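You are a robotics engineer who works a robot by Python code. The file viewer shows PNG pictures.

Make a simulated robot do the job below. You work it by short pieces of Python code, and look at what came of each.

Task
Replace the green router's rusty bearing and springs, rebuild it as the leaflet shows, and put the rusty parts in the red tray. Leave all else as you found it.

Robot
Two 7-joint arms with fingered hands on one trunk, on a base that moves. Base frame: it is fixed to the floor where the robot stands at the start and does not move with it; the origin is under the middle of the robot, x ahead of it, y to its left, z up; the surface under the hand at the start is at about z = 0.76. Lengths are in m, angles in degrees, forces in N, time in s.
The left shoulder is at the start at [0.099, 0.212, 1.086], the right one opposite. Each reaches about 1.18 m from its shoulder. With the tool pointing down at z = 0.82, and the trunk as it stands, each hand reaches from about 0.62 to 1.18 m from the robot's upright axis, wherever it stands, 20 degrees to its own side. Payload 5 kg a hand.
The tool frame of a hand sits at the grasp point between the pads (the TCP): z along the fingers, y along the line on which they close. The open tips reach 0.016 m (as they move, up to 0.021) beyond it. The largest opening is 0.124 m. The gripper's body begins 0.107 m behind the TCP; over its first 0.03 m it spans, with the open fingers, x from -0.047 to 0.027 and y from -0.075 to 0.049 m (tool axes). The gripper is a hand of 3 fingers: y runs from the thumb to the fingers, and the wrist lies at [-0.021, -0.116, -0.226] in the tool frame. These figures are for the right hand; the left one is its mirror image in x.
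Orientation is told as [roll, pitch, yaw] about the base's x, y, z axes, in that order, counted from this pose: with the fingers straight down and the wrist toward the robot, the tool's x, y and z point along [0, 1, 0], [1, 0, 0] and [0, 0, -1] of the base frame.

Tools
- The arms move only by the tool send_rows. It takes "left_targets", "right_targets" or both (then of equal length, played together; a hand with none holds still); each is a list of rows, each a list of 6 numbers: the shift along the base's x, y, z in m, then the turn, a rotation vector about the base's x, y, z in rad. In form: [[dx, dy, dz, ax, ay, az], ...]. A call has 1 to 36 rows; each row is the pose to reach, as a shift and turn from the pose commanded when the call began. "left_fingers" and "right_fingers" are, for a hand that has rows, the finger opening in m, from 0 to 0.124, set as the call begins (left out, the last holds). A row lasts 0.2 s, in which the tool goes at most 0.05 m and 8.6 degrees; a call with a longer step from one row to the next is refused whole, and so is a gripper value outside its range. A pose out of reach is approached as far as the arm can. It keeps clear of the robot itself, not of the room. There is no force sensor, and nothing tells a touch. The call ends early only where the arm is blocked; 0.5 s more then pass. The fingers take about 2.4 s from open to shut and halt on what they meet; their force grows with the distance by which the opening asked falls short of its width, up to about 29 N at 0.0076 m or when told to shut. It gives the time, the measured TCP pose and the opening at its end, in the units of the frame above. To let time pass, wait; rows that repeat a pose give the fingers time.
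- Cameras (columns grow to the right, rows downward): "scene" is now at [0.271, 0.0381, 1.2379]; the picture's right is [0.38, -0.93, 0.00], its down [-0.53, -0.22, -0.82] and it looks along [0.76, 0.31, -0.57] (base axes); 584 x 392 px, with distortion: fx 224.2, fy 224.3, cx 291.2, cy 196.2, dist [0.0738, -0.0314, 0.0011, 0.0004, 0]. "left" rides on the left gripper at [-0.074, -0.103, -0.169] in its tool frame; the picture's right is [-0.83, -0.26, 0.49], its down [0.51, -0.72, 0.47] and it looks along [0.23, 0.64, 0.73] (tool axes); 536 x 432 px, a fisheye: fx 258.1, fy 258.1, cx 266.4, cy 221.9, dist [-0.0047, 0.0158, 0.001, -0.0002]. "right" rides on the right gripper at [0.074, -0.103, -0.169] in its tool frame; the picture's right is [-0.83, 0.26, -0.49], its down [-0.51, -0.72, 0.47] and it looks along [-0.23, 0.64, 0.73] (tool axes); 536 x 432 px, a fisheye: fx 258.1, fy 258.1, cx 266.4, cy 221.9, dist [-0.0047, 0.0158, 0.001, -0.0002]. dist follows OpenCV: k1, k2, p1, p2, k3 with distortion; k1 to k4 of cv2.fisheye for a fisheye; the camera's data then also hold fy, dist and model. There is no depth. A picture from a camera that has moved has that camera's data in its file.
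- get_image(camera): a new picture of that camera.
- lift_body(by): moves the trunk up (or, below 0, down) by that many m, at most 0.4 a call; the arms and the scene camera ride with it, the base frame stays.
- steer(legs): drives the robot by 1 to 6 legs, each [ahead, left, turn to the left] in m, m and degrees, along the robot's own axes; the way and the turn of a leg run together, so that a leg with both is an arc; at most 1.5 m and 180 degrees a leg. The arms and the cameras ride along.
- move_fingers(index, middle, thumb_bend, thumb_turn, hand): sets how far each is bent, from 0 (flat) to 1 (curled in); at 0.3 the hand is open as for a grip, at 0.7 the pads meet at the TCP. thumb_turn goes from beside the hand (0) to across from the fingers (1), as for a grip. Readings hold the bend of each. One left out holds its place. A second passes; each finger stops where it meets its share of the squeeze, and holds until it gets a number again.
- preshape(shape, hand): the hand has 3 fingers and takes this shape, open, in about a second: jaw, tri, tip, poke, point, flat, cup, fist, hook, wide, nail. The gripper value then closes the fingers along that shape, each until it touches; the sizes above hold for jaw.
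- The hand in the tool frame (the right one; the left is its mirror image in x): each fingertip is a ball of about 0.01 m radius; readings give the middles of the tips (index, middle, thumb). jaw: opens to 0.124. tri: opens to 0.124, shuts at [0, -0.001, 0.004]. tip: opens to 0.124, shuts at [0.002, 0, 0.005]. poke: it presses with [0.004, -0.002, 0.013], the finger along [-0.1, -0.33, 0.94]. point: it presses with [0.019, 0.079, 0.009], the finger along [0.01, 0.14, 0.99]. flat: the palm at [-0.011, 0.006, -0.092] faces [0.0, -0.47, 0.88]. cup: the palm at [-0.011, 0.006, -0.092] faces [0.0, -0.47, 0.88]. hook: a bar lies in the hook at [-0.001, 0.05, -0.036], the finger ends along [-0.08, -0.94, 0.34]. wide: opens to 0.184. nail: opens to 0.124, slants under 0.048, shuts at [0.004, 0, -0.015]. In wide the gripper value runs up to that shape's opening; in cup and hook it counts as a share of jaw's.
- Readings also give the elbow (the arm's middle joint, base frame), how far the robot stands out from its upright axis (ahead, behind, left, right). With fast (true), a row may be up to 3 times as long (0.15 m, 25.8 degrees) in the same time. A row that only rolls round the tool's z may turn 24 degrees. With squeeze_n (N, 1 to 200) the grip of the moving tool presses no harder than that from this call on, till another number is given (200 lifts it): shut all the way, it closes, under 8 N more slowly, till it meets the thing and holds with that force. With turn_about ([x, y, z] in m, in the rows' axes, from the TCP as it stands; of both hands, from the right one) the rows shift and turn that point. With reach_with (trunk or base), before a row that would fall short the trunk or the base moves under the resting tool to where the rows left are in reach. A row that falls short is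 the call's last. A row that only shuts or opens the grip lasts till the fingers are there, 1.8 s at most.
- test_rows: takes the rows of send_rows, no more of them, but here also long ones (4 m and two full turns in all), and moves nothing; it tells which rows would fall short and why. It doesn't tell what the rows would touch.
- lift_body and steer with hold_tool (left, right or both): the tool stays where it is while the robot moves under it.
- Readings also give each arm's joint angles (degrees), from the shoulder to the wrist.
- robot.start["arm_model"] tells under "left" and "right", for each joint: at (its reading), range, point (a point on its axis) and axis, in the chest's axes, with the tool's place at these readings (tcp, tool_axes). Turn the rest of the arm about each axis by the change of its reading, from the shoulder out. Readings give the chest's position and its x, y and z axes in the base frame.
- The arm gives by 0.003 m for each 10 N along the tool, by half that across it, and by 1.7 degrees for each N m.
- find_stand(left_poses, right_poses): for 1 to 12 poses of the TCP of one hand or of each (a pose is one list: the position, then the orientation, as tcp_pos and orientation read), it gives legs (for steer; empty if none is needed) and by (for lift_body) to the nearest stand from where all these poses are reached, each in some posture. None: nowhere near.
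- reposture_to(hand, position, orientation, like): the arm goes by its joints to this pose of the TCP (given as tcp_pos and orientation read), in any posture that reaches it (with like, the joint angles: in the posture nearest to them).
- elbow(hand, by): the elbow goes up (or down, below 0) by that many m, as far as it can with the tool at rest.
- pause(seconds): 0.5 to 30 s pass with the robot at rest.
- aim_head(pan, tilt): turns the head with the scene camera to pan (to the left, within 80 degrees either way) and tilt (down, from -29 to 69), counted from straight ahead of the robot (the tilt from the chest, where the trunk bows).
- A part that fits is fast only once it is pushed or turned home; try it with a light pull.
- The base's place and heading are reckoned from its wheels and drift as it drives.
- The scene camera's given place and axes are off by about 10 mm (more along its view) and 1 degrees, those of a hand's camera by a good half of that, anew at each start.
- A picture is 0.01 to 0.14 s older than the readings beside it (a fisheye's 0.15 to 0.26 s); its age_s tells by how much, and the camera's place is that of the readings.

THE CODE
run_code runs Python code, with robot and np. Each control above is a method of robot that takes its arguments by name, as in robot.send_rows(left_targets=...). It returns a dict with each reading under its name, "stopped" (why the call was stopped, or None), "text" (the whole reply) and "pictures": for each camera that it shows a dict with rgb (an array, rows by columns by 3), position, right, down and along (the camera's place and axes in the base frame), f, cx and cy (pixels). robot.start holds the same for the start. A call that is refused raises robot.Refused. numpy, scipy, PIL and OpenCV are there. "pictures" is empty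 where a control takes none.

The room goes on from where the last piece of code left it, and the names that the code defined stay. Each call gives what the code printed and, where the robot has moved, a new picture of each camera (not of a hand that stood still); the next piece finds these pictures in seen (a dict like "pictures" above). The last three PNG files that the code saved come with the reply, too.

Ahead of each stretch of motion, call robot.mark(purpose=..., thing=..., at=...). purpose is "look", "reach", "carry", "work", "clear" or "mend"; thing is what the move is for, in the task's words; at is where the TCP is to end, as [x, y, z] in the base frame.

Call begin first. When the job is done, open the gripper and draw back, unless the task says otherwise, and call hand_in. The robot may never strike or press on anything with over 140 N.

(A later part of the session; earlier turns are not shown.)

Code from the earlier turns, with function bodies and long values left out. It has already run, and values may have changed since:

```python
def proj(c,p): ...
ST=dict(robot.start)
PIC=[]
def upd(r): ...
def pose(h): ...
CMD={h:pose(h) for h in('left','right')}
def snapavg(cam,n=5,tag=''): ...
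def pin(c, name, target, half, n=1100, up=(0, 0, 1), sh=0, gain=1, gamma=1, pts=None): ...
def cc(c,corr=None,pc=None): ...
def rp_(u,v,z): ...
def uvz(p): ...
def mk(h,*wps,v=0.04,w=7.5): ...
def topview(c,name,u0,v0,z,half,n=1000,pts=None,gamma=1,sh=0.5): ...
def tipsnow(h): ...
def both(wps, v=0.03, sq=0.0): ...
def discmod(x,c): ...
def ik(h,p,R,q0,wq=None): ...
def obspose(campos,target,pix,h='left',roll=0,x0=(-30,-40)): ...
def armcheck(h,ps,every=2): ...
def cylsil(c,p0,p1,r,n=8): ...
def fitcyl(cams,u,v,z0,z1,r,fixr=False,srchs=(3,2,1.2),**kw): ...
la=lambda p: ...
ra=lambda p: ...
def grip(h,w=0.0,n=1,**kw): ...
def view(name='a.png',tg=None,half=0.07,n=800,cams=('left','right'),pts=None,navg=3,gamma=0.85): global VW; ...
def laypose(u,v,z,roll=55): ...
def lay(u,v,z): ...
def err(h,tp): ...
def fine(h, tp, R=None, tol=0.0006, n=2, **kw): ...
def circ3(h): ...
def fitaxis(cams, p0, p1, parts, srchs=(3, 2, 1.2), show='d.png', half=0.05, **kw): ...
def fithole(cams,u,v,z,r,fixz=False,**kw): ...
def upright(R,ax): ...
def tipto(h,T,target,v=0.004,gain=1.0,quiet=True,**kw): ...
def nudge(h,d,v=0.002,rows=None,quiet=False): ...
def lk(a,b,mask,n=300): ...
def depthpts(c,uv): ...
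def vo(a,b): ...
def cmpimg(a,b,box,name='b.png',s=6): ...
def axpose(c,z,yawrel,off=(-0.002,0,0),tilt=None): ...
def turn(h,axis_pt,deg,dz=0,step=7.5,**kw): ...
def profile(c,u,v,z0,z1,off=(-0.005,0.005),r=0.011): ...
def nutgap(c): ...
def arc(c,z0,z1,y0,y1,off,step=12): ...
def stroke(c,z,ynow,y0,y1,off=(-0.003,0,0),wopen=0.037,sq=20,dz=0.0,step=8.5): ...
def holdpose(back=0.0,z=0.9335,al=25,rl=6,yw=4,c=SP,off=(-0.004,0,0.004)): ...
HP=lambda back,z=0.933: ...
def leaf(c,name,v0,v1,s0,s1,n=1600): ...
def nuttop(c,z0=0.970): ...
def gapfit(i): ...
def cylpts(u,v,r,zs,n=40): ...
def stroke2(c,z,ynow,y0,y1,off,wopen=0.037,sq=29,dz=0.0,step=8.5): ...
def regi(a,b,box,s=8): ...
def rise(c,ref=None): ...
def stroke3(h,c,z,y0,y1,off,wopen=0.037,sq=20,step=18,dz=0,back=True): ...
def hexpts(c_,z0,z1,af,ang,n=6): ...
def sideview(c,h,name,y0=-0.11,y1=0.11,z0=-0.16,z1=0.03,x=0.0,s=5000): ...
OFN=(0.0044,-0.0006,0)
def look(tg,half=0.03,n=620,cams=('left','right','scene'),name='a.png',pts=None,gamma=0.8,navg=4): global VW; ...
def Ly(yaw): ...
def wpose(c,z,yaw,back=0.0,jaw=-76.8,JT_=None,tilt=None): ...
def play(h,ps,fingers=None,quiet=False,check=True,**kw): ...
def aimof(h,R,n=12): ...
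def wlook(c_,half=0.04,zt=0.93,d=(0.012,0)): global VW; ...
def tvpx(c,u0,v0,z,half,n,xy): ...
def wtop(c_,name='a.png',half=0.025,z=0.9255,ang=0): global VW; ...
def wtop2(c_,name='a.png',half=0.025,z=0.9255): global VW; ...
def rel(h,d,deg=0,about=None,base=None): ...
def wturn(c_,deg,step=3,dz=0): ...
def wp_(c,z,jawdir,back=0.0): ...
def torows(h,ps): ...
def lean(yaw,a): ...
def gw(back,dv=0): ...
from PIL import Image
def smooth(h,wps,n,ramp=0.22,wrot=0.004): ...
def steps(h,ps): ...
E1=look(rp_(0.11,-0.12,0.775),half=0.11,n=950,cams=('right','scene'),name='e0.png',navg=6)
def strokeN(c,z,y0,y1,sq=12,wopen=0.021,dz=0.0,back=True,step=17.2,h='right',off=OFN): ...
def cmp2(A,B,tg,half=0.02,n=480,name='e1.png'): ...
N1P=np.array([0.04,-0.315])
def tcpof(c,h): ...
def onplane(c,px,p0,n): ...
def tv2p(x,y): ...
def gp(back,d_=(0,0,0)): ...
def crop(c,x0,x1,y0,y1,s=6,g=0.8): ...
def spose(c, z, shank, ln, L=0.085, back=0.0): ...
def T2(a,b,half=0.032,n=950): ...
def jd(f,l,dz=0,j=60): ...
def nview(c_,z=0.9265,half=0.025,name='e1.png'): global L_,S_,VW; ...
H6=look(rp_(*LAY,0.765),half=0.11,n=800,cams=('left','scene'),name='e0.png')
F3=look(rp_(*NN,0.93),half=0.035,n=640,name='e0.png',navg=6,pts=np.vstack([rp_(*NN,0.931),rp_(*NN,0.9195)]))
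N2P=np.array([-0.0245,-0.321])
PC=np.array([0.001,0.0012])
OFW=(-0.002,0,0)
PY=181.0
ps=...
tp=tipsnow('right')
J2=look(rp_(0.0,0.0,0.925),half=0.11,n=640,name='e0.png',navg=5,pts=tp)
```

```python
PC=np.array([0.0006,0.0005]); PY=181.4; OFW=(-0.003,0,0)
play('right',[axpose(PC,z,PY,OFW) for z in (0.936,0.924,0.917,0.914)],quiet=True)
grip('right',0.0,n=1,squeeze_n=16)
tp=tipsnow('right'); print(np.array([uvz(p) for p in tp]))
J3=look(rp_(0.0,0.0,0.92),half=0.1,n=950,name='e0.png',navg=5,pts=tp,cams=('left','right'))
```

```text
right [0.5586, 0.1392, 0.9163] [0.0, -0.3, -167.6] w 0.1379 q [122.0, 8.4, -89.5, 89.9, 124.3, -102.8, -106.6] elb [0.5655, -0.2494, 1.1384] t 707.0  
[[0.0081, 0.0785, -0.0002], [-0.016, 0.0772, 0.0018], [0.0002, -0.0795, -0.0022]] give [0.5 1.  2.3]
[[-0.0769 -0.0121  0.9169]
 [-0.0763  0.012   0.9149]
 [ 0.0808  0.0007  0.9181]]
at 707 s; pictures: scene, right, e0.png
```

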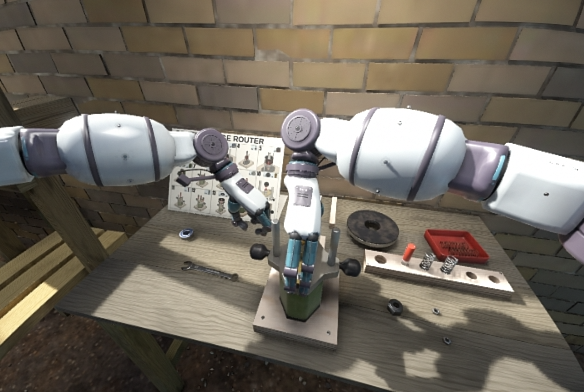

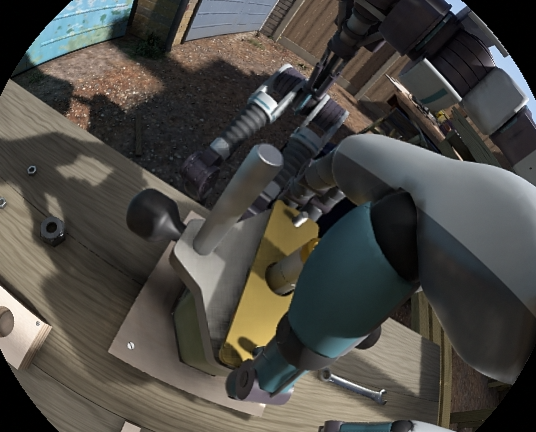

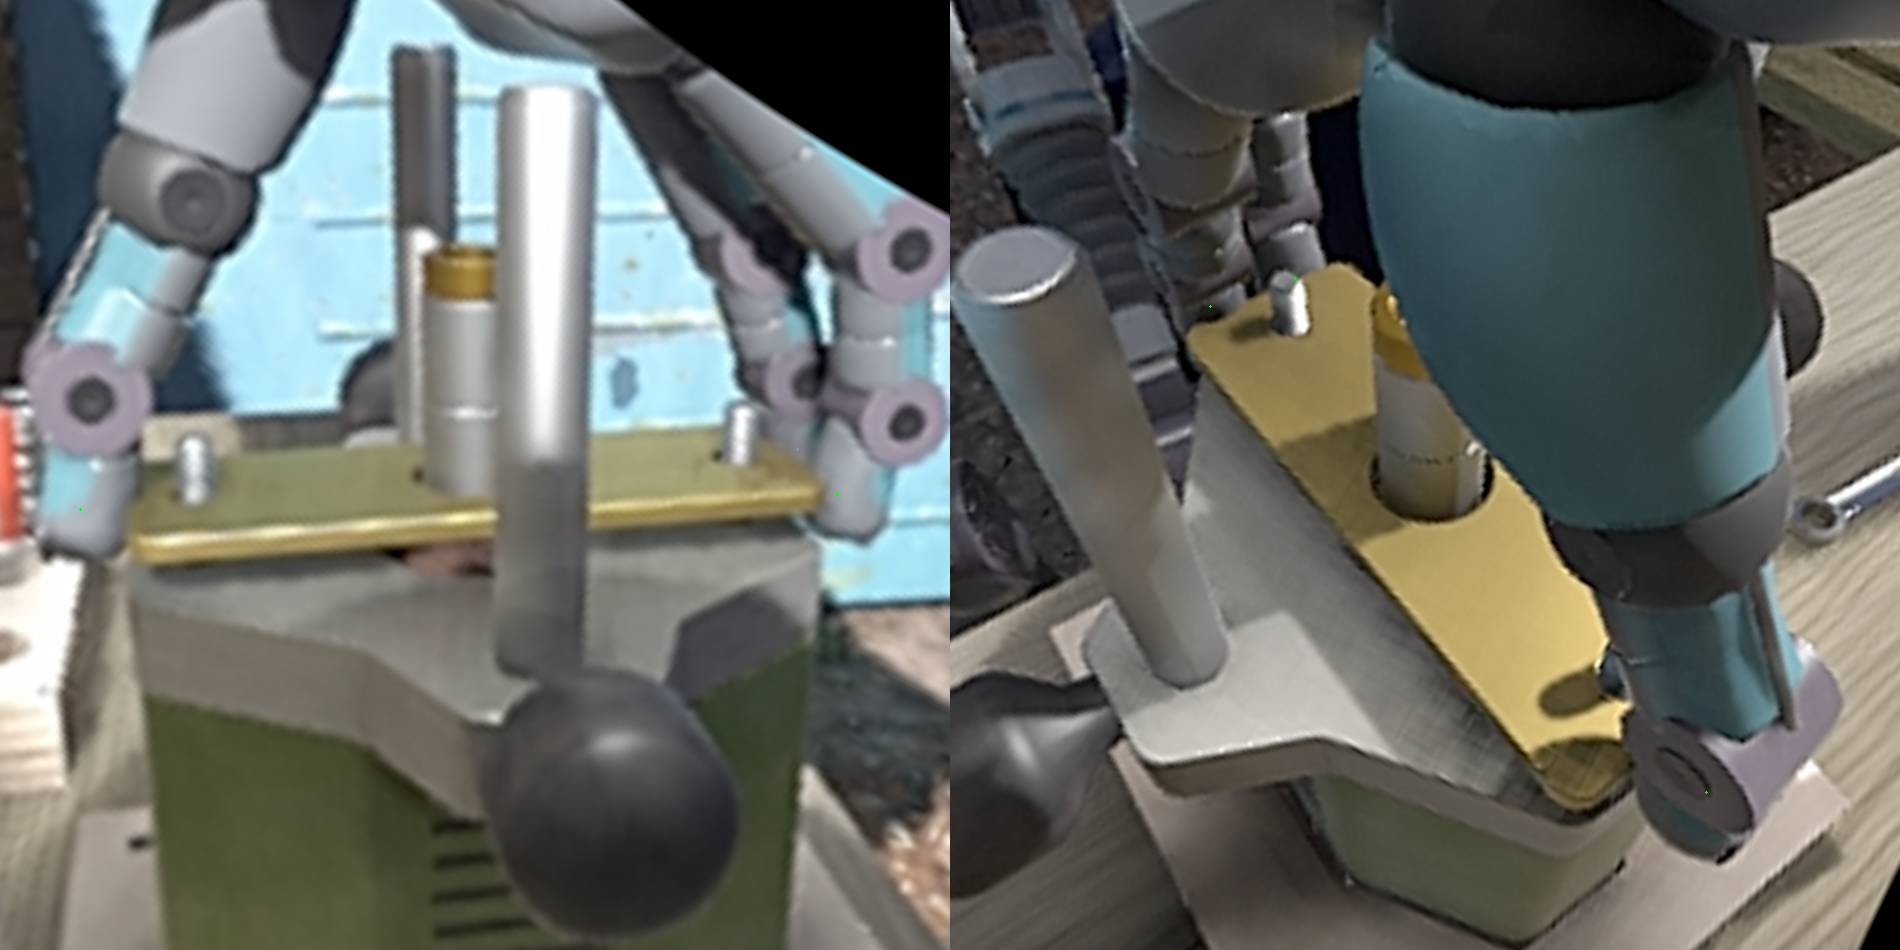

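```python
PGRIP=CMD['right']
robot.mark(purpose='carry',thing='yellow plate',at=[float(x) for x in axpose(PC,0.98,PY,OFW)[0]])
play('right',[axpose(PC,z,PY,OFW) for z in (0.9155,0.919,0.924,0.930,0.936,0.940)]); print(ST['right_fingertips'])
J4=look(rp_(0.0,0.0,0.93),half=0.1,n=950,name='e0.png',navg=5,cams=('left','right'))
```

```text
right [0.558, 0.1397, 0.9403] [-0.1, -0.2, -167.6] w 0.1379 q [123.5, 8.5, -88.3, 90.0, 125.9, -103.8, -105.8] elb [0.5663, -0.246, 1.1522] t 708.6  
[[0.0086, 0.0798, 0.0006], [-0.0158, 0.0785, 0.0023], [0.0015, -0.0795, -0.0022]]
at 709 s; pictures: scene, right, e0.png
```

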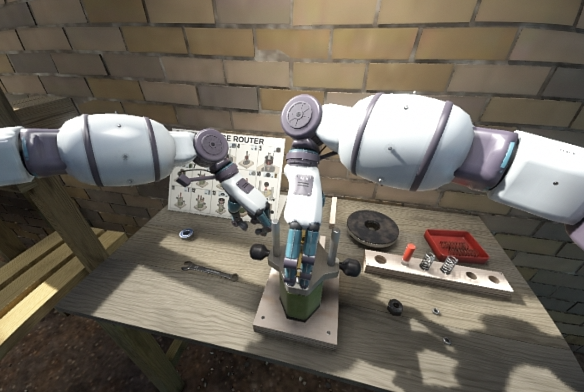

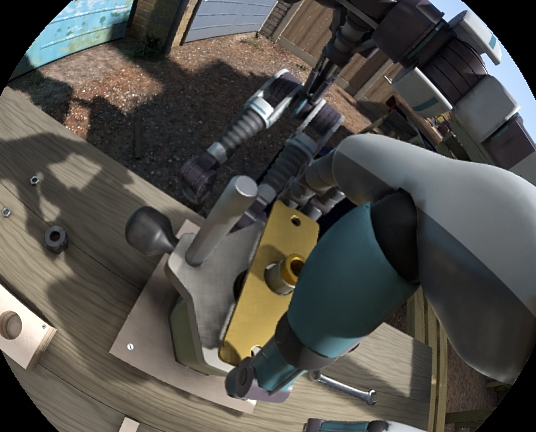

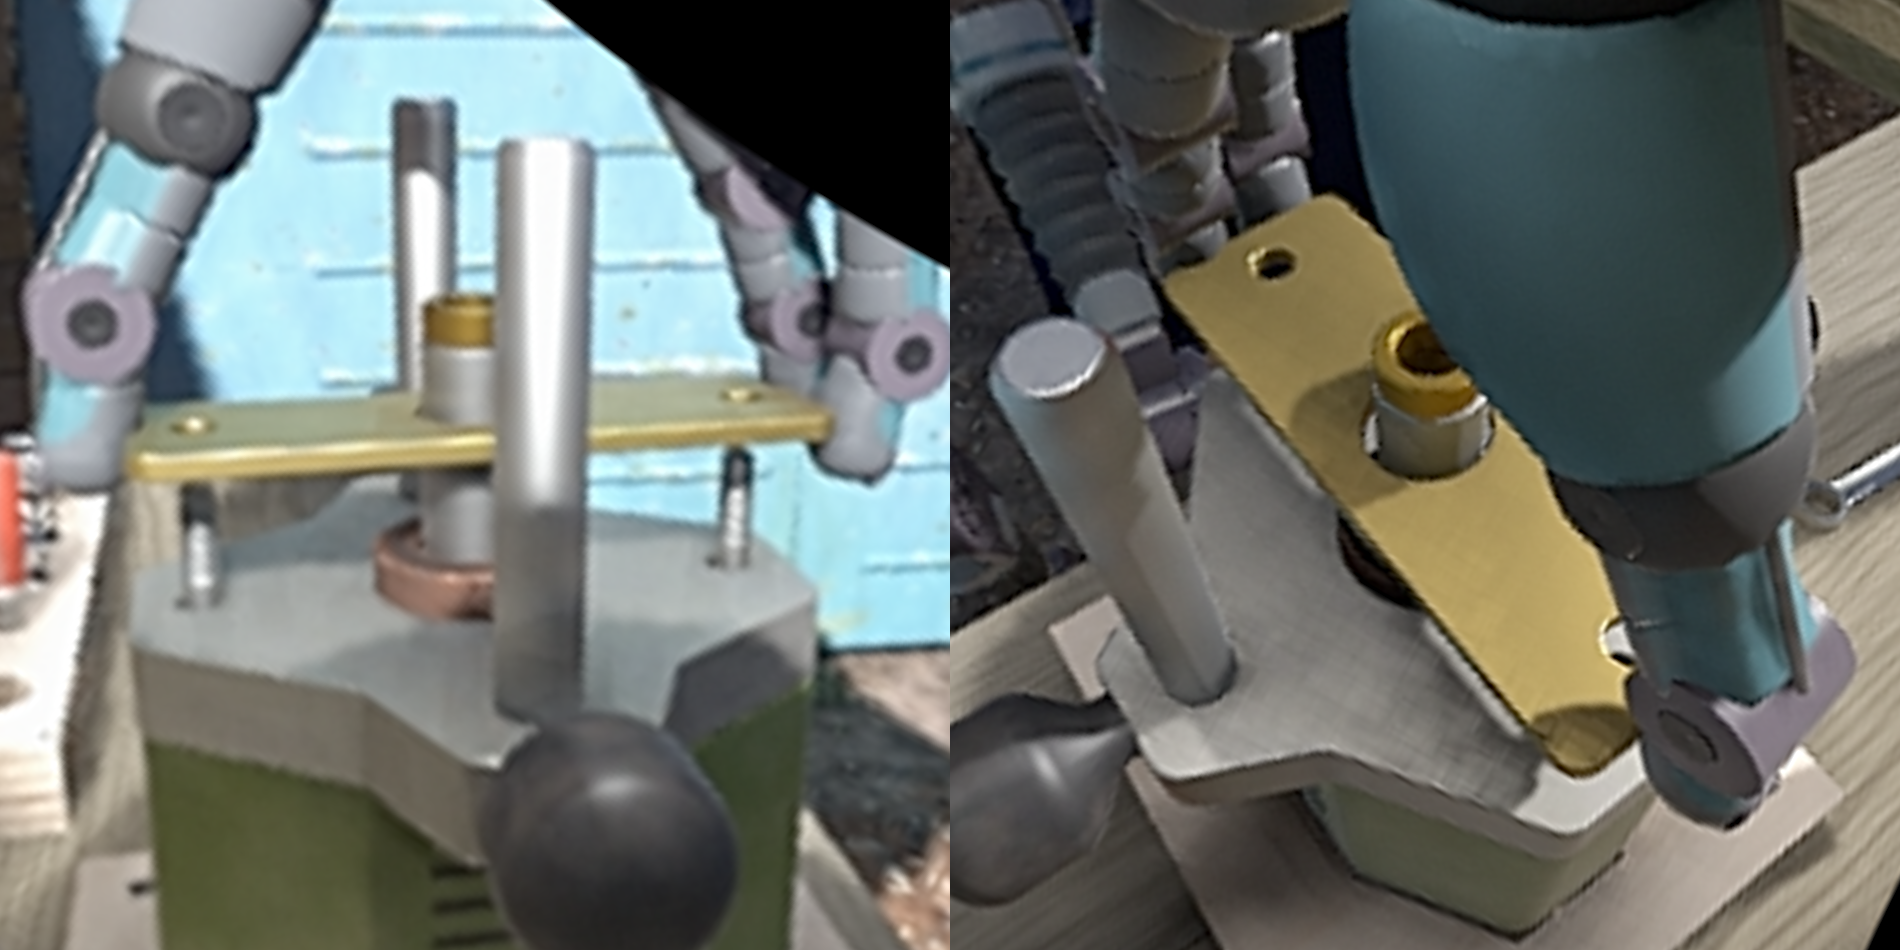

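```python
BC=np.array([0.001,0.0005]); OFT=(0.002,0,0)
PKP=axpose((-0.05,-0.29),0.93,100,OFW)
pr=[axpose(PC,z,PY,OFW) for z in (0.947,0.957,0.967,0.977)]
sv=CMD['right']; CMD['right']=pr[-1]
pr+=smooth('right',[axpose(PC,1.02,PY,OFW),axpose((-0.005,-0.06),1.035,175,OFW),axpose((-0.03,-0.19),1.0,140,OFW),PKP],17,ramp=0.2); CMD['right']=sv
print(steps('right',pr)); armcheck('right',pr,4)
for p,R in pr[3:14]: print(uvz(p).round(3))
print('left')
for y in (-170,-20):
    pl=mk('left',axpose((0.09,0.11),0.99,(y-100)/2,OFT),axpose((0.02,0.02),1.02,y,OFT),axpose(BC,0.92,y,OFT),axpose(BC,0.99,y,OFT),axpose((0.14,-0.03),0.99,(y-90)/2,OFT),axpose((0.25,-0.3),0.94,-90,OFT),axpose((0.263,-0.427),0.80,-90,OFT))
    armcheck('left',pl,4); print(robot.test_rows(left_targets=torows('left',pl[::2]))['text'][:200])
```

```text
(np.float64(0.035), np.float64(7.1))
[ 124.    9.  -88.   90.  126. -104. -105.] 0.0 elb [-0.06 -0.38  1.16] wr [0.12 0.02 1.17] tcp [ 0.   -0.    0.95]
[ 126.    9.  -86.   90.  129. -106. -104.] 0.0 elb [-0.06 -0.38  1.17] wr [0.12 0.02 1.21] tcp [ 0.   -0.    0.98]
[ 129.   16.  -84.   94.  133. -106. -100.] 0.0 elb [-0.08 -0.44  1.2 ] wr [ 0.11 -0.05  1.26] tcp [-0.   -0.06  1.03]
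[128.  35. -85. 105. 133. -93. -84.] 0.0 elb [-0.17 -0.58  1.18] wr [ 0.08 -0.21  1.23] tcp [-0.03 -0.17  1.01]
[126.  52. -87. 114. 128. -79. -69.] 0.0 elb [-0.27 -0.67  1.16] wr [ 0.03 -0.34  1.19] tcp [-0.04 -0.25  0.97]
[124.  61. -90. 118. 122. -69. -58.] 0.0 elb [-0.34 -0.7   1.15] wr [-0.01 -0.4   1.16] tcp [-0.05 -0.29  0.93]
[ 0.001 -0.002  0.977]
[ 0.001 -0.002  0.982]
[ 0.001 -0.002  1.002]
[ 0.001 -0.003  1.021]
[-0.001 -0.025  1.031]
[-0.005 -0.06   1.035]
[-0.01  -0.088  1.033]
[-0.016 -0.116  1.027]
[-0.022 -0.143  1.019]
[-0.027 -0.169  1.009]
[-0.032 -0.192  1.   ]
left
[ 130.   70. -105.  104.  125.  -64.  -70.] 0.0 elb [-0.17  0.55  1.16] wr [0.16 0.27 1.09] tcp [0.11 0.16 0.86]
[ 136.   61. -100.  102.  133.  -86.  -84.] 0.0 elb [-0.12  0.5   1.2 ] wr [0.18 0.18 1.21] tcp [0.09 0.11 0.98]
[137.  51. -97. 106. 136. -96. -95.] 0.0 elb [-0.07  0.44  1.22] wr [0.15 0.06 1.24] tcp [0.03 0.04 1.01]
[131.  47. -99. 110. 131. -90. -98.] 0.0 elb [-0.04  0.41  1.19] wr [0.12 0.   1.16] tcp [0.   0.   0.93]
[135.  46. -98. 101. 135. -88. -88.] 0.0 elb [-0.05  0.41  1.22] wr [0.18 0.02 1.22] tcp [ 0.06 -0.01  0.99]
[ 135.   41. -100.   90.  134.  -74.  -72.] 0.0 elb [-0.03  0.37  1.22] wr [0.24 0.02 1.21] tcp [ 0.15 -0.07  0.98]
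[ 134.   28. -103.   79.  130.  -58.  -52.] 0.0 elb [0.01 0.26 1.22] wr [ 0.26 -0.1   1.18] tcp [ 0.21 -0.21  0.96]
[ 130.   13. -107.   65.  127.  -48.  -40.] 0.0 elb [0.03 0.14 1.2 ] wr [ 0.27 -0.22  1.12] tcp [ 0.25 -0.34  0.9 ]
[ 121.   -1. -106.   46.  127.  -48.  -47.] 0.0 elb [0.01 0.03 1.12] wr [ 0.28 -0.31  1.03] tcp [ 0.26 -0.43  0.8 ]
left hand would fall short: row 4, 5, 6, 7, 8, 9, 10, 11, 12, 13, 14, 15, 16, 17 (row 4: the arm would meet the other arm; short by 0.011 m and 3.0 degrees; another posture of the arm reaches the last
[ 130.   71. -106.  107.  122.  -59.  -62.] 0.0 elb [-0.18  0.56  1.16] wr [0.15 0.27 1.09] tcp [0.11 0.16 0.86]
[ 141.   75. -105.  120.  104.  -54.  -13.] 0.0 elb [-0.22  0.57  1.19] wr [0.06 0.23 1.19] tcp [0.09 0.12 0.97]
[ 147.   70. -103.  134.   78.  -63.   44.] 0.0 elb [-0.19  0.55  1.22] wr [-0.03  0.14  1.23] tcp [0.05 0.05 1.01]
[ 142.   61. -106.  142.   60.  -73.   79.] 0.0 elb [-0.13  0.5   1.22] wr [-0.1   0.06  1.18] tcp [0.01 0.   0.95]
[ 145.   60. -103.  135.   69.  -66.   61.] 0.0 elb [-0.13  0.5   1.24] wr [-0.05  0.07  1.22] tcp [ 0.04 -0.01  0.99]
[ 138.   53. -101.  113.   90.  -51.   14.] 0.0 elb [-0.08  0.45  1.22] wr [0.11 0.05 1.21] tcp [ 0.15 -0.06  0.98]
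[130.  33. -96.  91. 103. -52. -12.] 0.0 elb [0.   0.31 1.19] wr [ 0.2  -0.09  1.18] tcp [ 0.21 -0.2   0.96]
[122.  14. -91.  65. 110. -56. -35.] 0.0 elb [0.03 0.15 1.14] wr [ 0.27 -0.22  1.13] tcp [ 0.25 -0.34  0.9 ]
[115.   0. -92.  46. 110. -54. -43.] 0.0 elb [0.01 0.03 1.08] wr [ 0.28 -0.31  1.03] tcp [ 0.26 -0.43  0.8 ]
left hand would fall short: row 5, 6, 7, 10, 11, 12, 13, 14, 15, 16, 17 (row 5: the arm would meet the other arm; short by 0.039 m and 13.0 degrees; another posture of the arm reaches the last pose; w
at 709 s; pictures: scene
```

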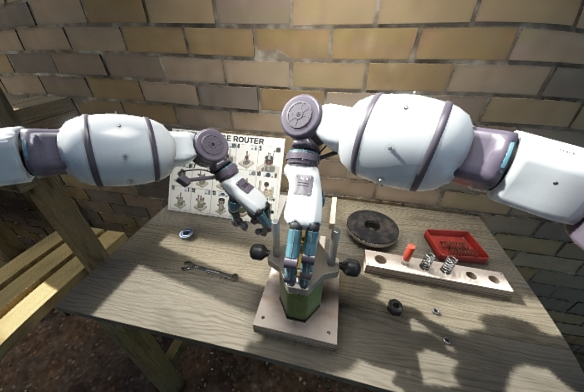

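```python
robot.mark(purpose='carry',thing='yellow plate',at=[float(x) for x in PKP[0]])
play('right',pr); print(ST['right_fingertips'])
J5={k:snapavg(k,6) for k in ('left','right','scene')}
Image.fromarray(np.hstack([pin(cc(J5[k]),None,rp_(0,0,0.925),0.07,640,sh=0.6,gamma=0.85) for k in ('left','scene')]+[topview(cc(J5['scene']),None,0.263,-0.427,0.775,0.08,640,gamma=0.7)])).save('e0.png')
```

```text
right [0.559, -0.1526, 0.9298] [0.0, -0.3, 110.7] w 0.1369 q [128.1, 60.5, -94.4, 118.5, 123.5, -67.5, -59.5] elb [0.3515, -0.6098, 1.1643] t 713.3  
[[0.0094, 0.0782, -0.0008], [-0.0152, 0.0765, 0.0023], [0.0, -0.0786, -0.002]]
at 713 s; pictures: scene, right, e0.png
```

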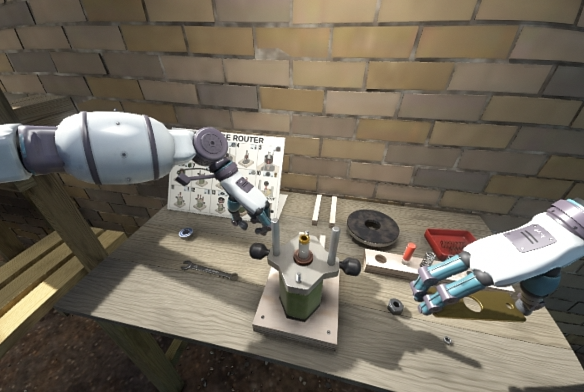

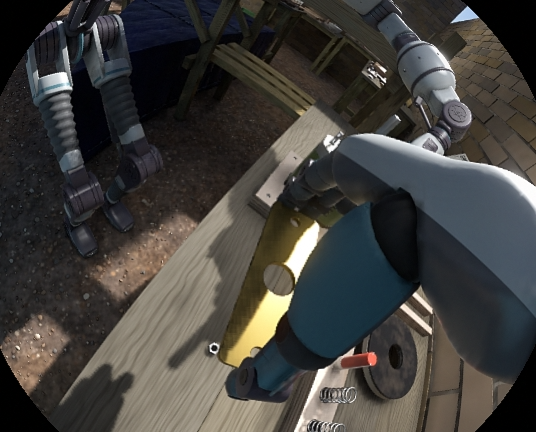

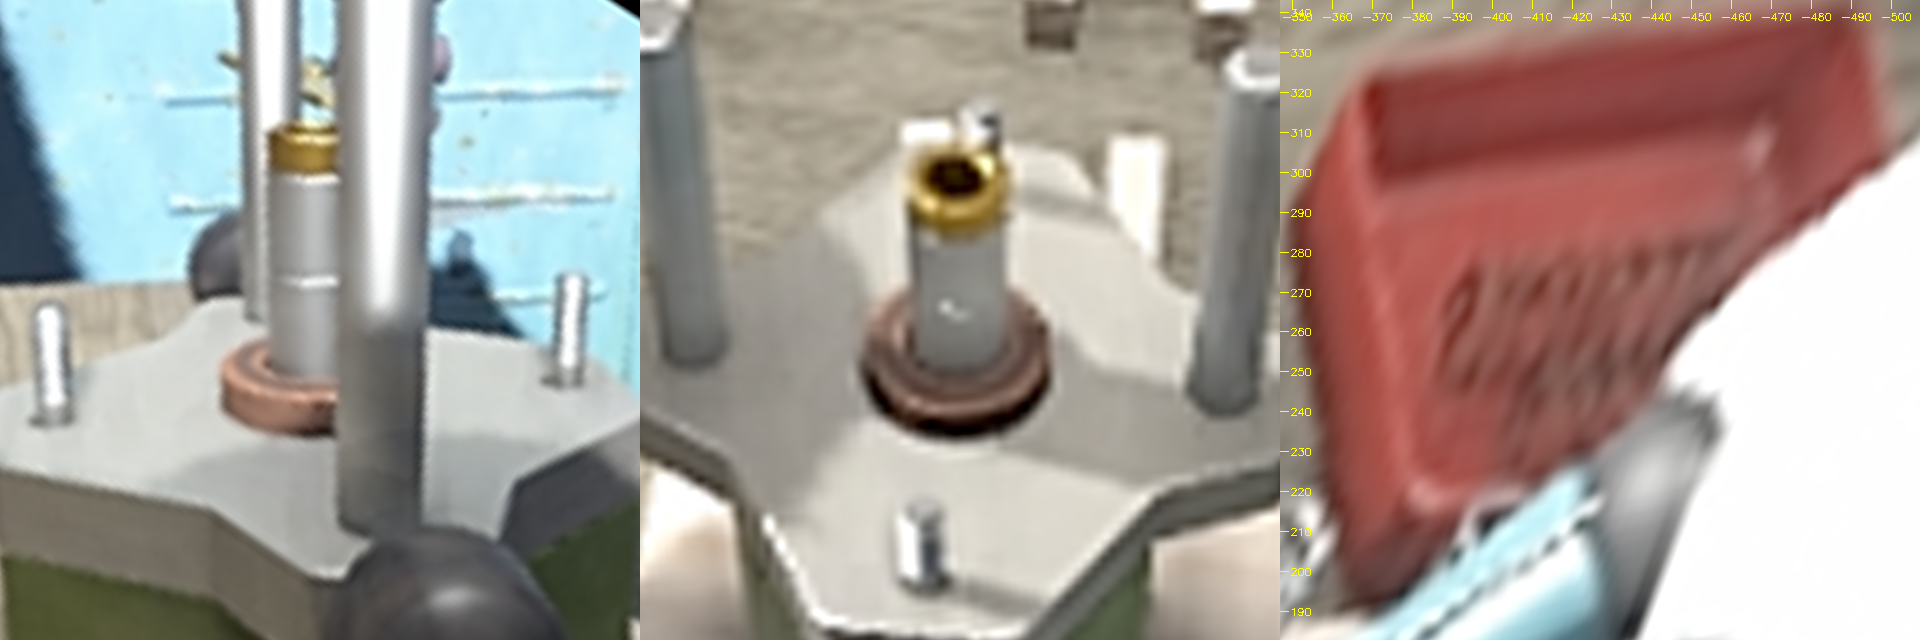

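```python
cand=[]
for c in PIC:
    if c['cam']=='right':
        d_=np.linalg.norm(c['position']-rp_(0.263,-0.427,0.77)); px=proj(cc(c),rp_(0.263,-0.427,0.77))
        if d_<0.42: cand.append((c['id'],c['st']['clock'],round(d_,2),np.round(px).tolist()))
print(cand)
Image.fromarray(np.hstack([topview(cc(c),None,0.263,-0.427,0.775,0.085,640,gamma=0.7) for c in (H6['scene'],F3['scene'],E1['right'])])).save('e0.png')
```

```text
[(40, 42.5, np.float64(0.34), [402.0, 189.0]), (43, 44.6, np.float64(0.31), [420.0, 190.0]), (46, 46.9, np.float64(0.38), [374.0, 192.0]), (55, 62.4, np.float64(0.24), [276.0, 317.0]), (59, 75.1, np.float64(0.26), [288.0, 288.0]), (82, 100.4, np.float64(0.42), [357.0, 274.0]), (85, 102.7, np.float64(0.42), [359.0, 274.0]), (304, 520.6, np.float64(0.33), [431.0, 448.0]), (306, 522.7, np.float64(0.35), [408.0, 446.0])]
at 713 s; pictures: e0.png
```

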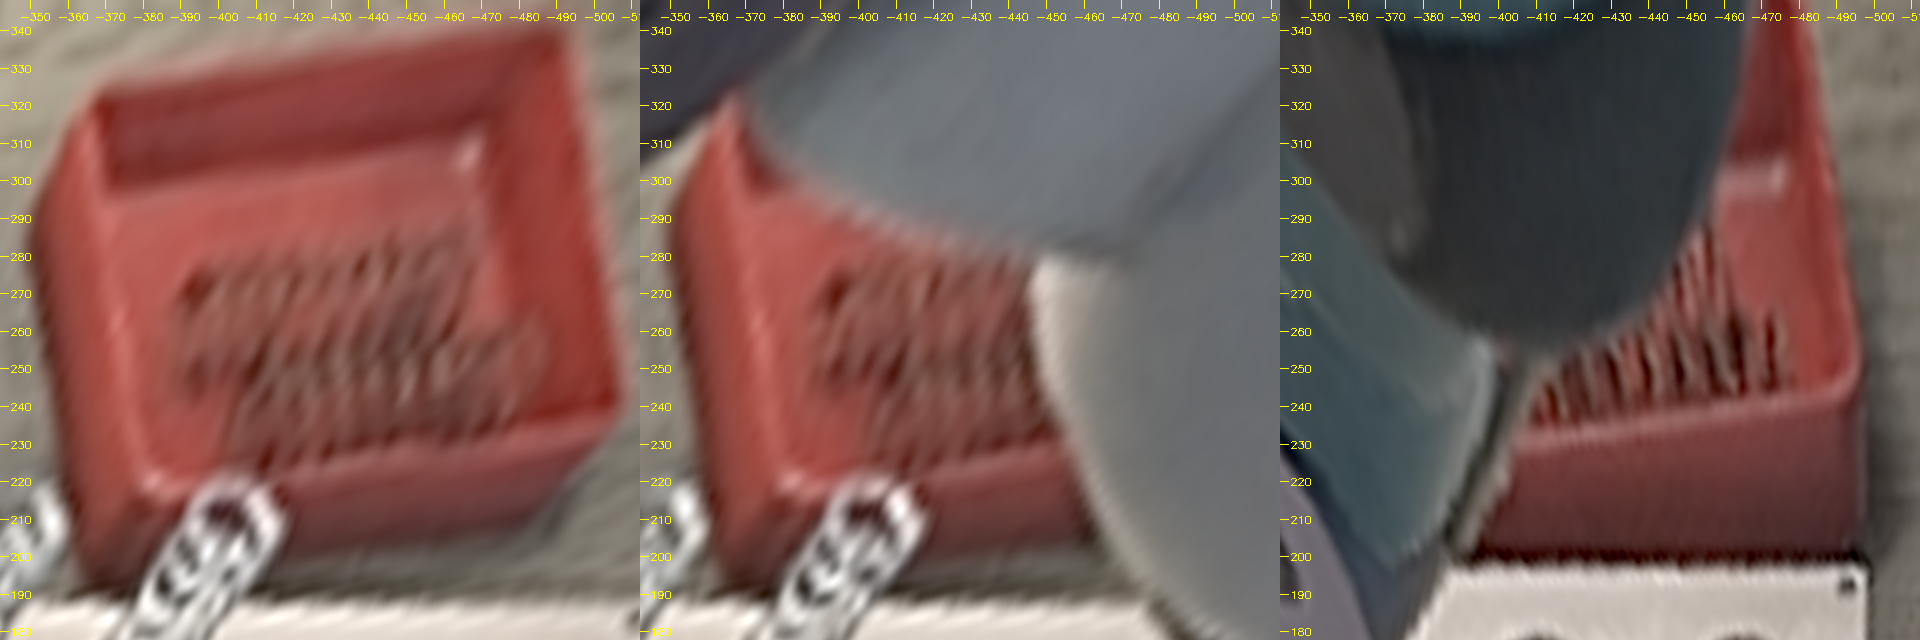

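```python
BY=-150
robot.mark(purpose='reach',thing='rusty bearing',at=[float(x) for x in rp_(*BC,0.921)])
upd(robot.preshape(shape='tri',hand='left'))
pl=smooth('left',[axpose((0.125,0.09),0.95,-120,OFT),axpose((0.085,0.025),0.997,-145,OFT),axpose((0.012,0.004),0.995,BY,OFT),axpose(BC,0.975,BY,OFT),axpose(BC,0.94,BY,OFT)],18,ramp=0.25)
print(steps('left',pl))
for p,R in pl[6:]: print(uvz(p).round(3),end=' ')
play('left',pl,fingers=0.054); print(ST['left_fingertips'])
tp=tipsnow('left'); print(np.array([uvz(p) for p in tp]))
K0=look(rp_(*BC,0.925),half=0.07,n=800,name='e0.png',navg=5,cams=('left','scene'),pts=np.vstack([tp,[rp_(BC[0]+0.02*np.cos(a),BC[1]+0.02*np.sin(a),0.9135) for a in np.arange(0,6.28,0.3)]]))
```

```text
(np.float64(0.03), np.float64(6.4))
[0.123 0.09  0.951] [0.117 0.073 0.967] [0.107 0.055 0.982] [0.095 0.038 0.993] [0.082 0.025 0.997] [0.059 0.016 0.997] [0.03  0.01  0.996] [0.009 0.005 0.994] [-0.     0.002  0.971] [-0.     0.002  0.954] [-0.     0.002  0.943] [-0.     0.002  0.94 ] left [0.5557, 0.1425, 0.9393] [0.1, 0.2, -139.2] w 0.0535 q [130.1, 52.2, -97.9, 112.7, 130.0, -80.4, -83.4] elb [0.4054, 0.5669, 1.194] t 718.6  
[[-0.0118, 0.0357, 0.0053], [0.0118, 0.0362, 0.0047], [-0.0003, -0.0381, 0.0044]]
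[[-0.0377 -0.0056  0.9339]
 [-0.0262 -0.0262  0.9345]
 [ 0.0319  0.0216  0.935 ]]
at 719 s; pictures: scene, left, e0.png
```

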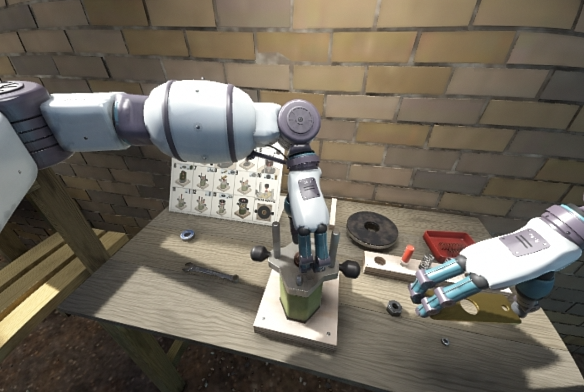

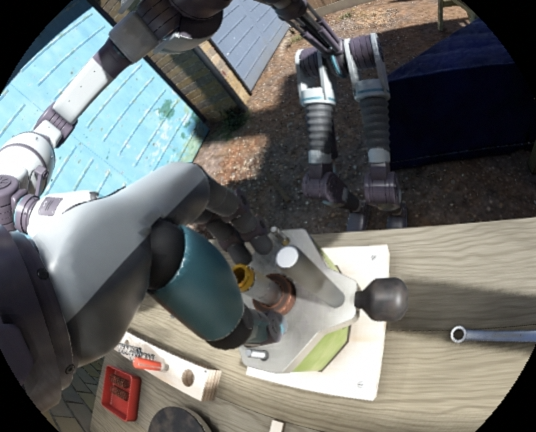

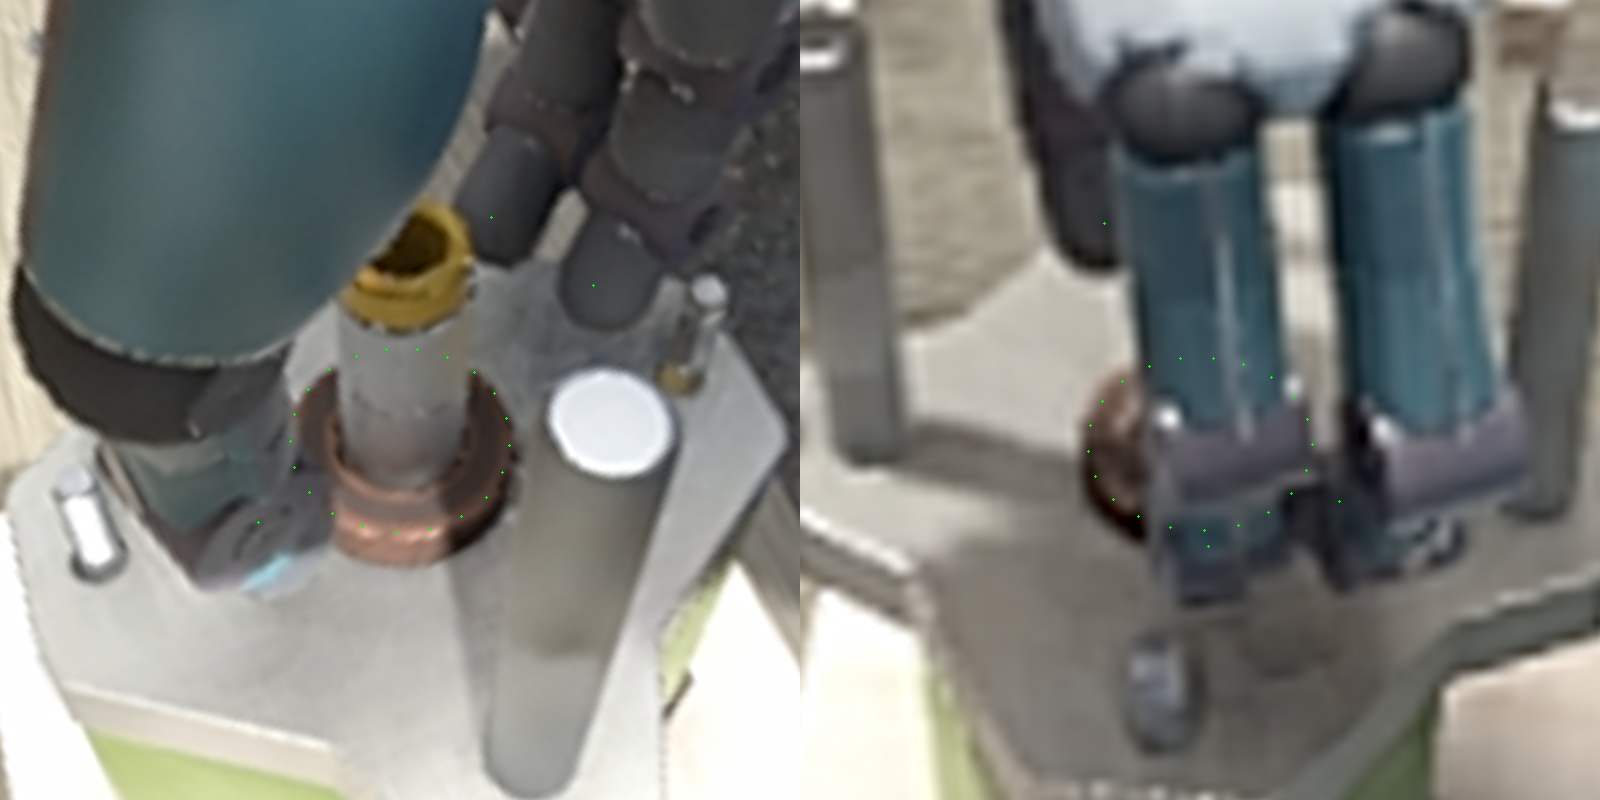

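```python
OFT=(0,0,0); BC=np.array([0.0005,0.0008])
play('left',[axpose(BC,z,BY,OFT) for z in (0.932,0.924,0.9203)],quiet=True)
grip('left',0,n=1,squeeze_n=24)
K1=look(rp_(*BC,0.92),half=0.05,n=640,name='e1.png',navg=4,cams=('left','scene'))
robot.mark(purpose='work',thing='rusty bearing',at=[float(x) for x in rp_(*BC,0.94)])
play('left',[axpose(BC,z,BY,OFT) for z in (0.9215,0.9235,0.926,0.929,0.932,0.935)]); print(ST['left_fingertips'],((pose('left')[0]-CMD['left'][0])*1000).round(1))
K2=look(rp_(*BC,0.925),half=0.06,n=800,name='e0.png',navg=4,cams=('left','scene'))
```

```text
left [0.5569, 0.1409, 0.924] [0.1, 0.3, -139.2] w 0.0427 q [128.6, 51.9, -98.1, 112.6, 128.6, -79.5, -83.7] elb [0.4103, 0.5672, 1.1821] t 720.1  
[[-0.0117, 0.0307, 0.0049], [0.0123, 0.0286, 0.005], [0.0, -0.0344, 0.0038]] give [-0.4 -0.5  3.7]
left [0.5576, 0.1423, 0.9341] [0.2, 0.2, -139.2] w 0.0222 q [129.0, 52.0, -97.1, 112.5, 129.3, -80.4, -83.2] elb [0.4046, 0.5648, 1.1861] t 721.8  
[[-0.0125, 0.0176, 0.0036], [0.0123, 0.0178, 0.003], [-0.0003, -0.0192, 0.0031]] [ 0.3  0.9 -0.9]
at 722 s; pictures: scene, left, e1.png, e0.png
```

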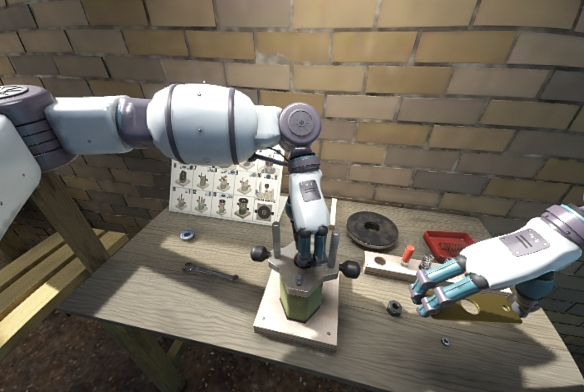

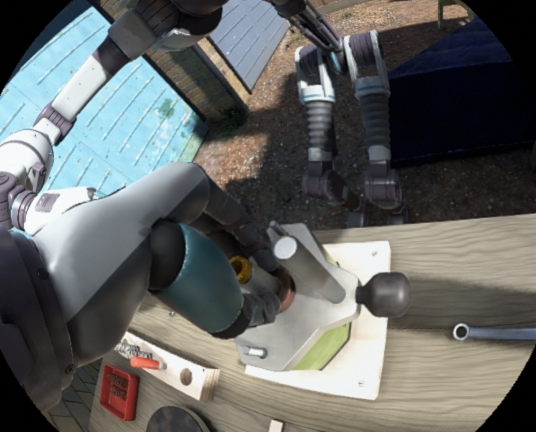

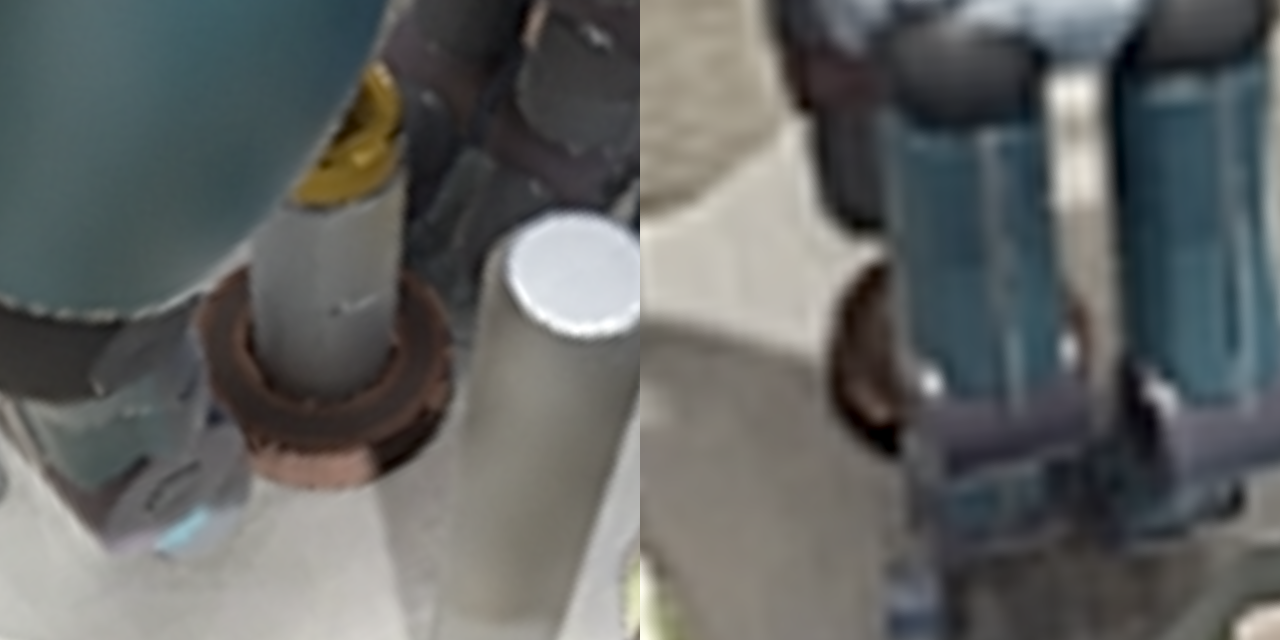

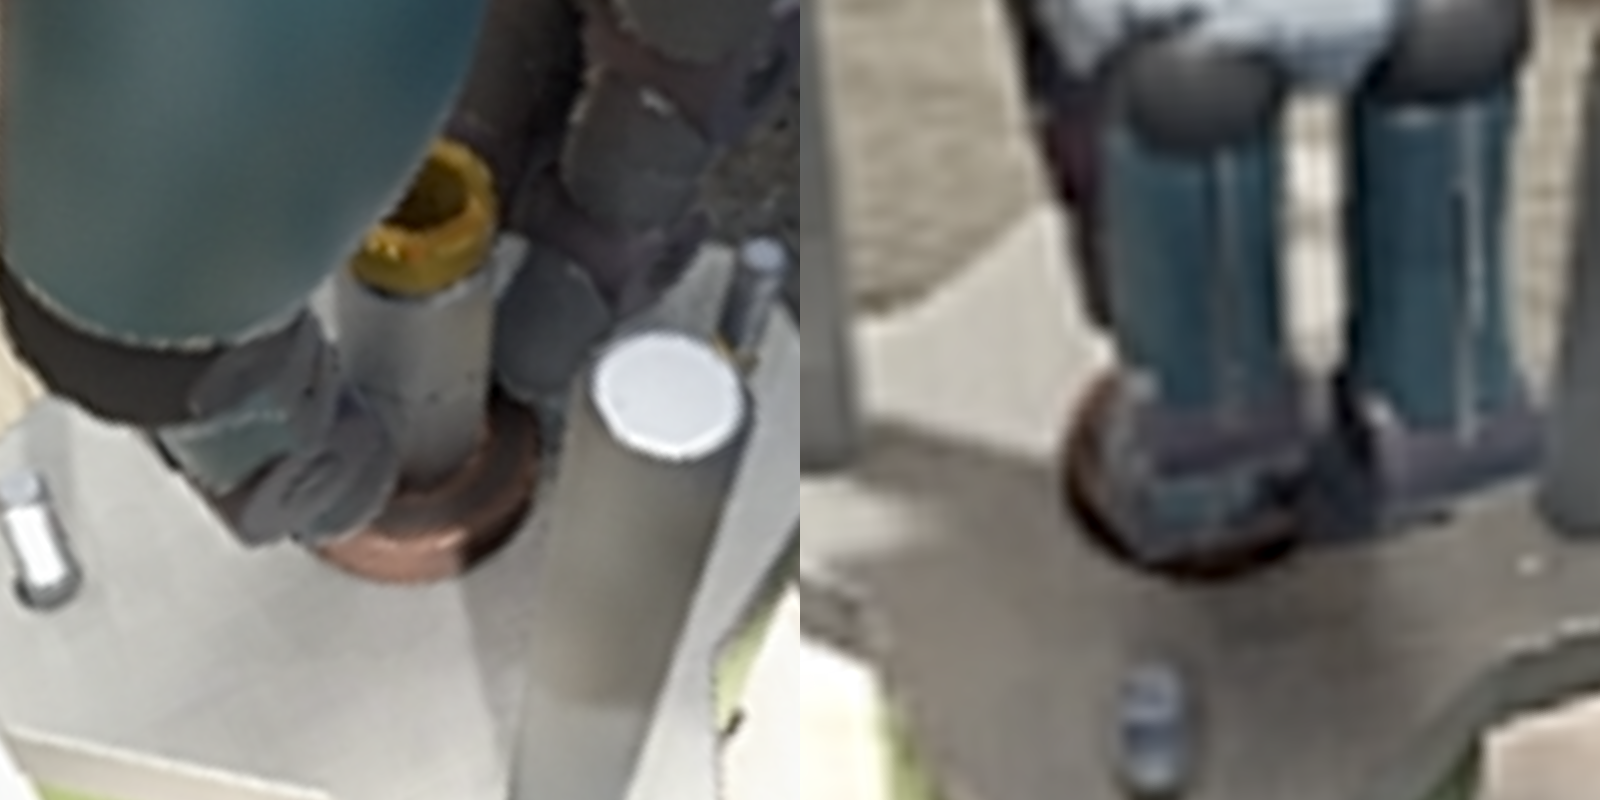

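```python
robot.mark(purpose='mend',thing='rusty bearing',at=[float(x) for x in rp_(*BC,0.9224)])
play('left',[axpose(BC,z,BY,OFT) for z in (0.935,0.935,0.933,0.927,0.9224)],fingers=0.05,quiet=True); print(ST['left_fingertips'],((pose('left')[0]-CMD['left'][0])*1000).round(1))
grip('left',0,n=2,squeeze_n=24)
K1=look(rp_(*BC,0.92),half=0.05,n=800,name='e1.png',navg=4,cams=('left','scene'))
```

```text
[[-0.0118, 0.034, 0.005], [0.0123, 0.0339, 0.0039], [0.0009, -0.0359, 0.0046]] [1.1 0.1 0. ]
left [0.5589, 0.1417, 0.9228] [0.0, 0.4, -139.1] w 0.0316 q [127.6, 51.7, -97.7, 112.3, 128.1, -79.6, -83.7] elb [0.4111, 0.5682, 1.1846] t 725.4  
[[-0.0123, 0.0262, 0.0054], [0.0114, 0.0254, 0.0046], [-0.0001, -0.03, 0.0042]] give [1.6 0.3 0.4]
at 725 s; pictures: scene, left, e1.png
```

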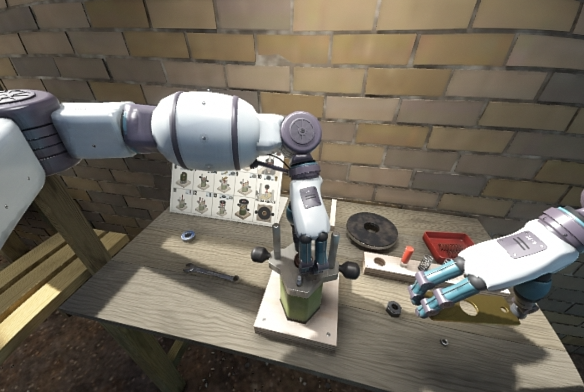

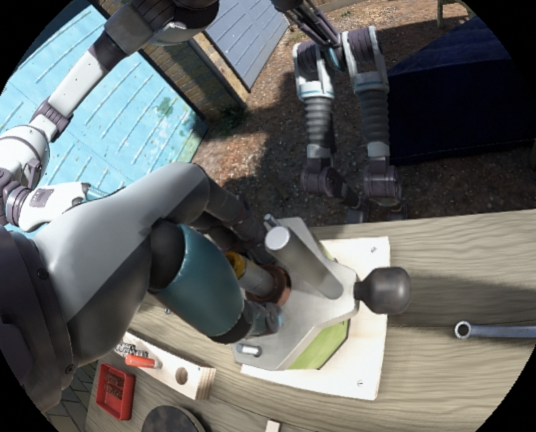

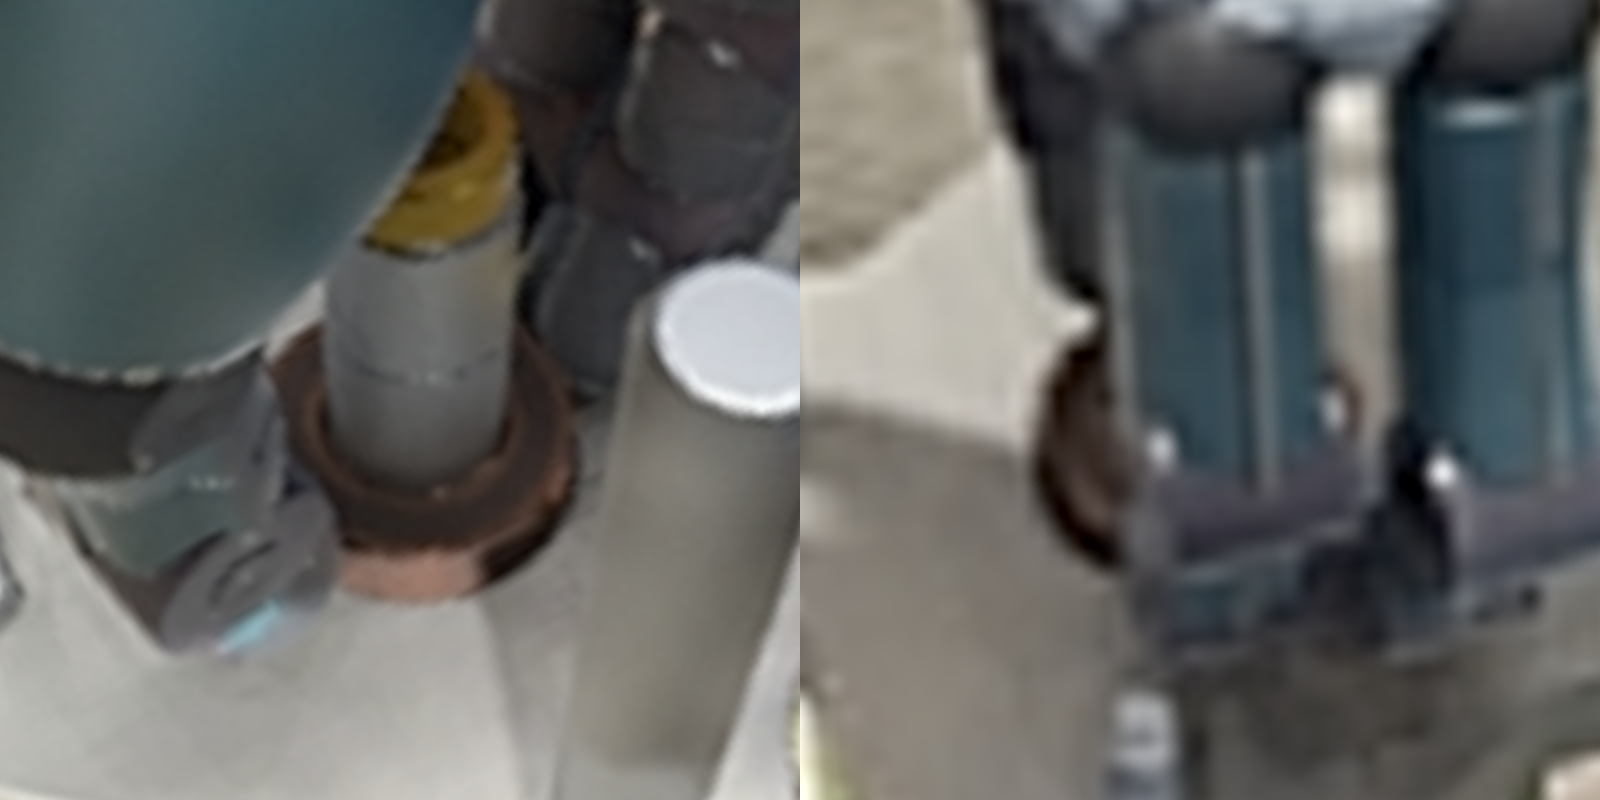

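```python
robot.mark(purpose='work',thing='rusty bearing',at=[float(x) for x in rp_(*BC,0.934)])
play('left',[axpose(BC,z,BY,OFT) for z in (0.9232,0.9245,0.926,0.928,0.930,0.932)]); print(ST['left_fingertips'],((pose('left')[0]-CMD['left'][0])*1000).round(1))
K2=look(rp_(*BC,0.92),half=0.05,n=800,name='e0.png',navg=4,cams=('left','scene'))
```

```text
left [0.558, 0.1422, 0.9322] [0.0, 0.3, -139.1] w 0.0252 q [127.9, 51.9, -97.0, 112.4, 128.7, -80.2, -83.4] elb [0.4104, 0.5671, 1.1853] t 727.1  
[[-0.0118, 0.0188, 0.004], [0.0118, 0.0175, 0.0029], [0.0, -0.0191, 0.0025]] [0.7 0.8 0.2]
at 727 s; pictures: scene, left, e0.png
```

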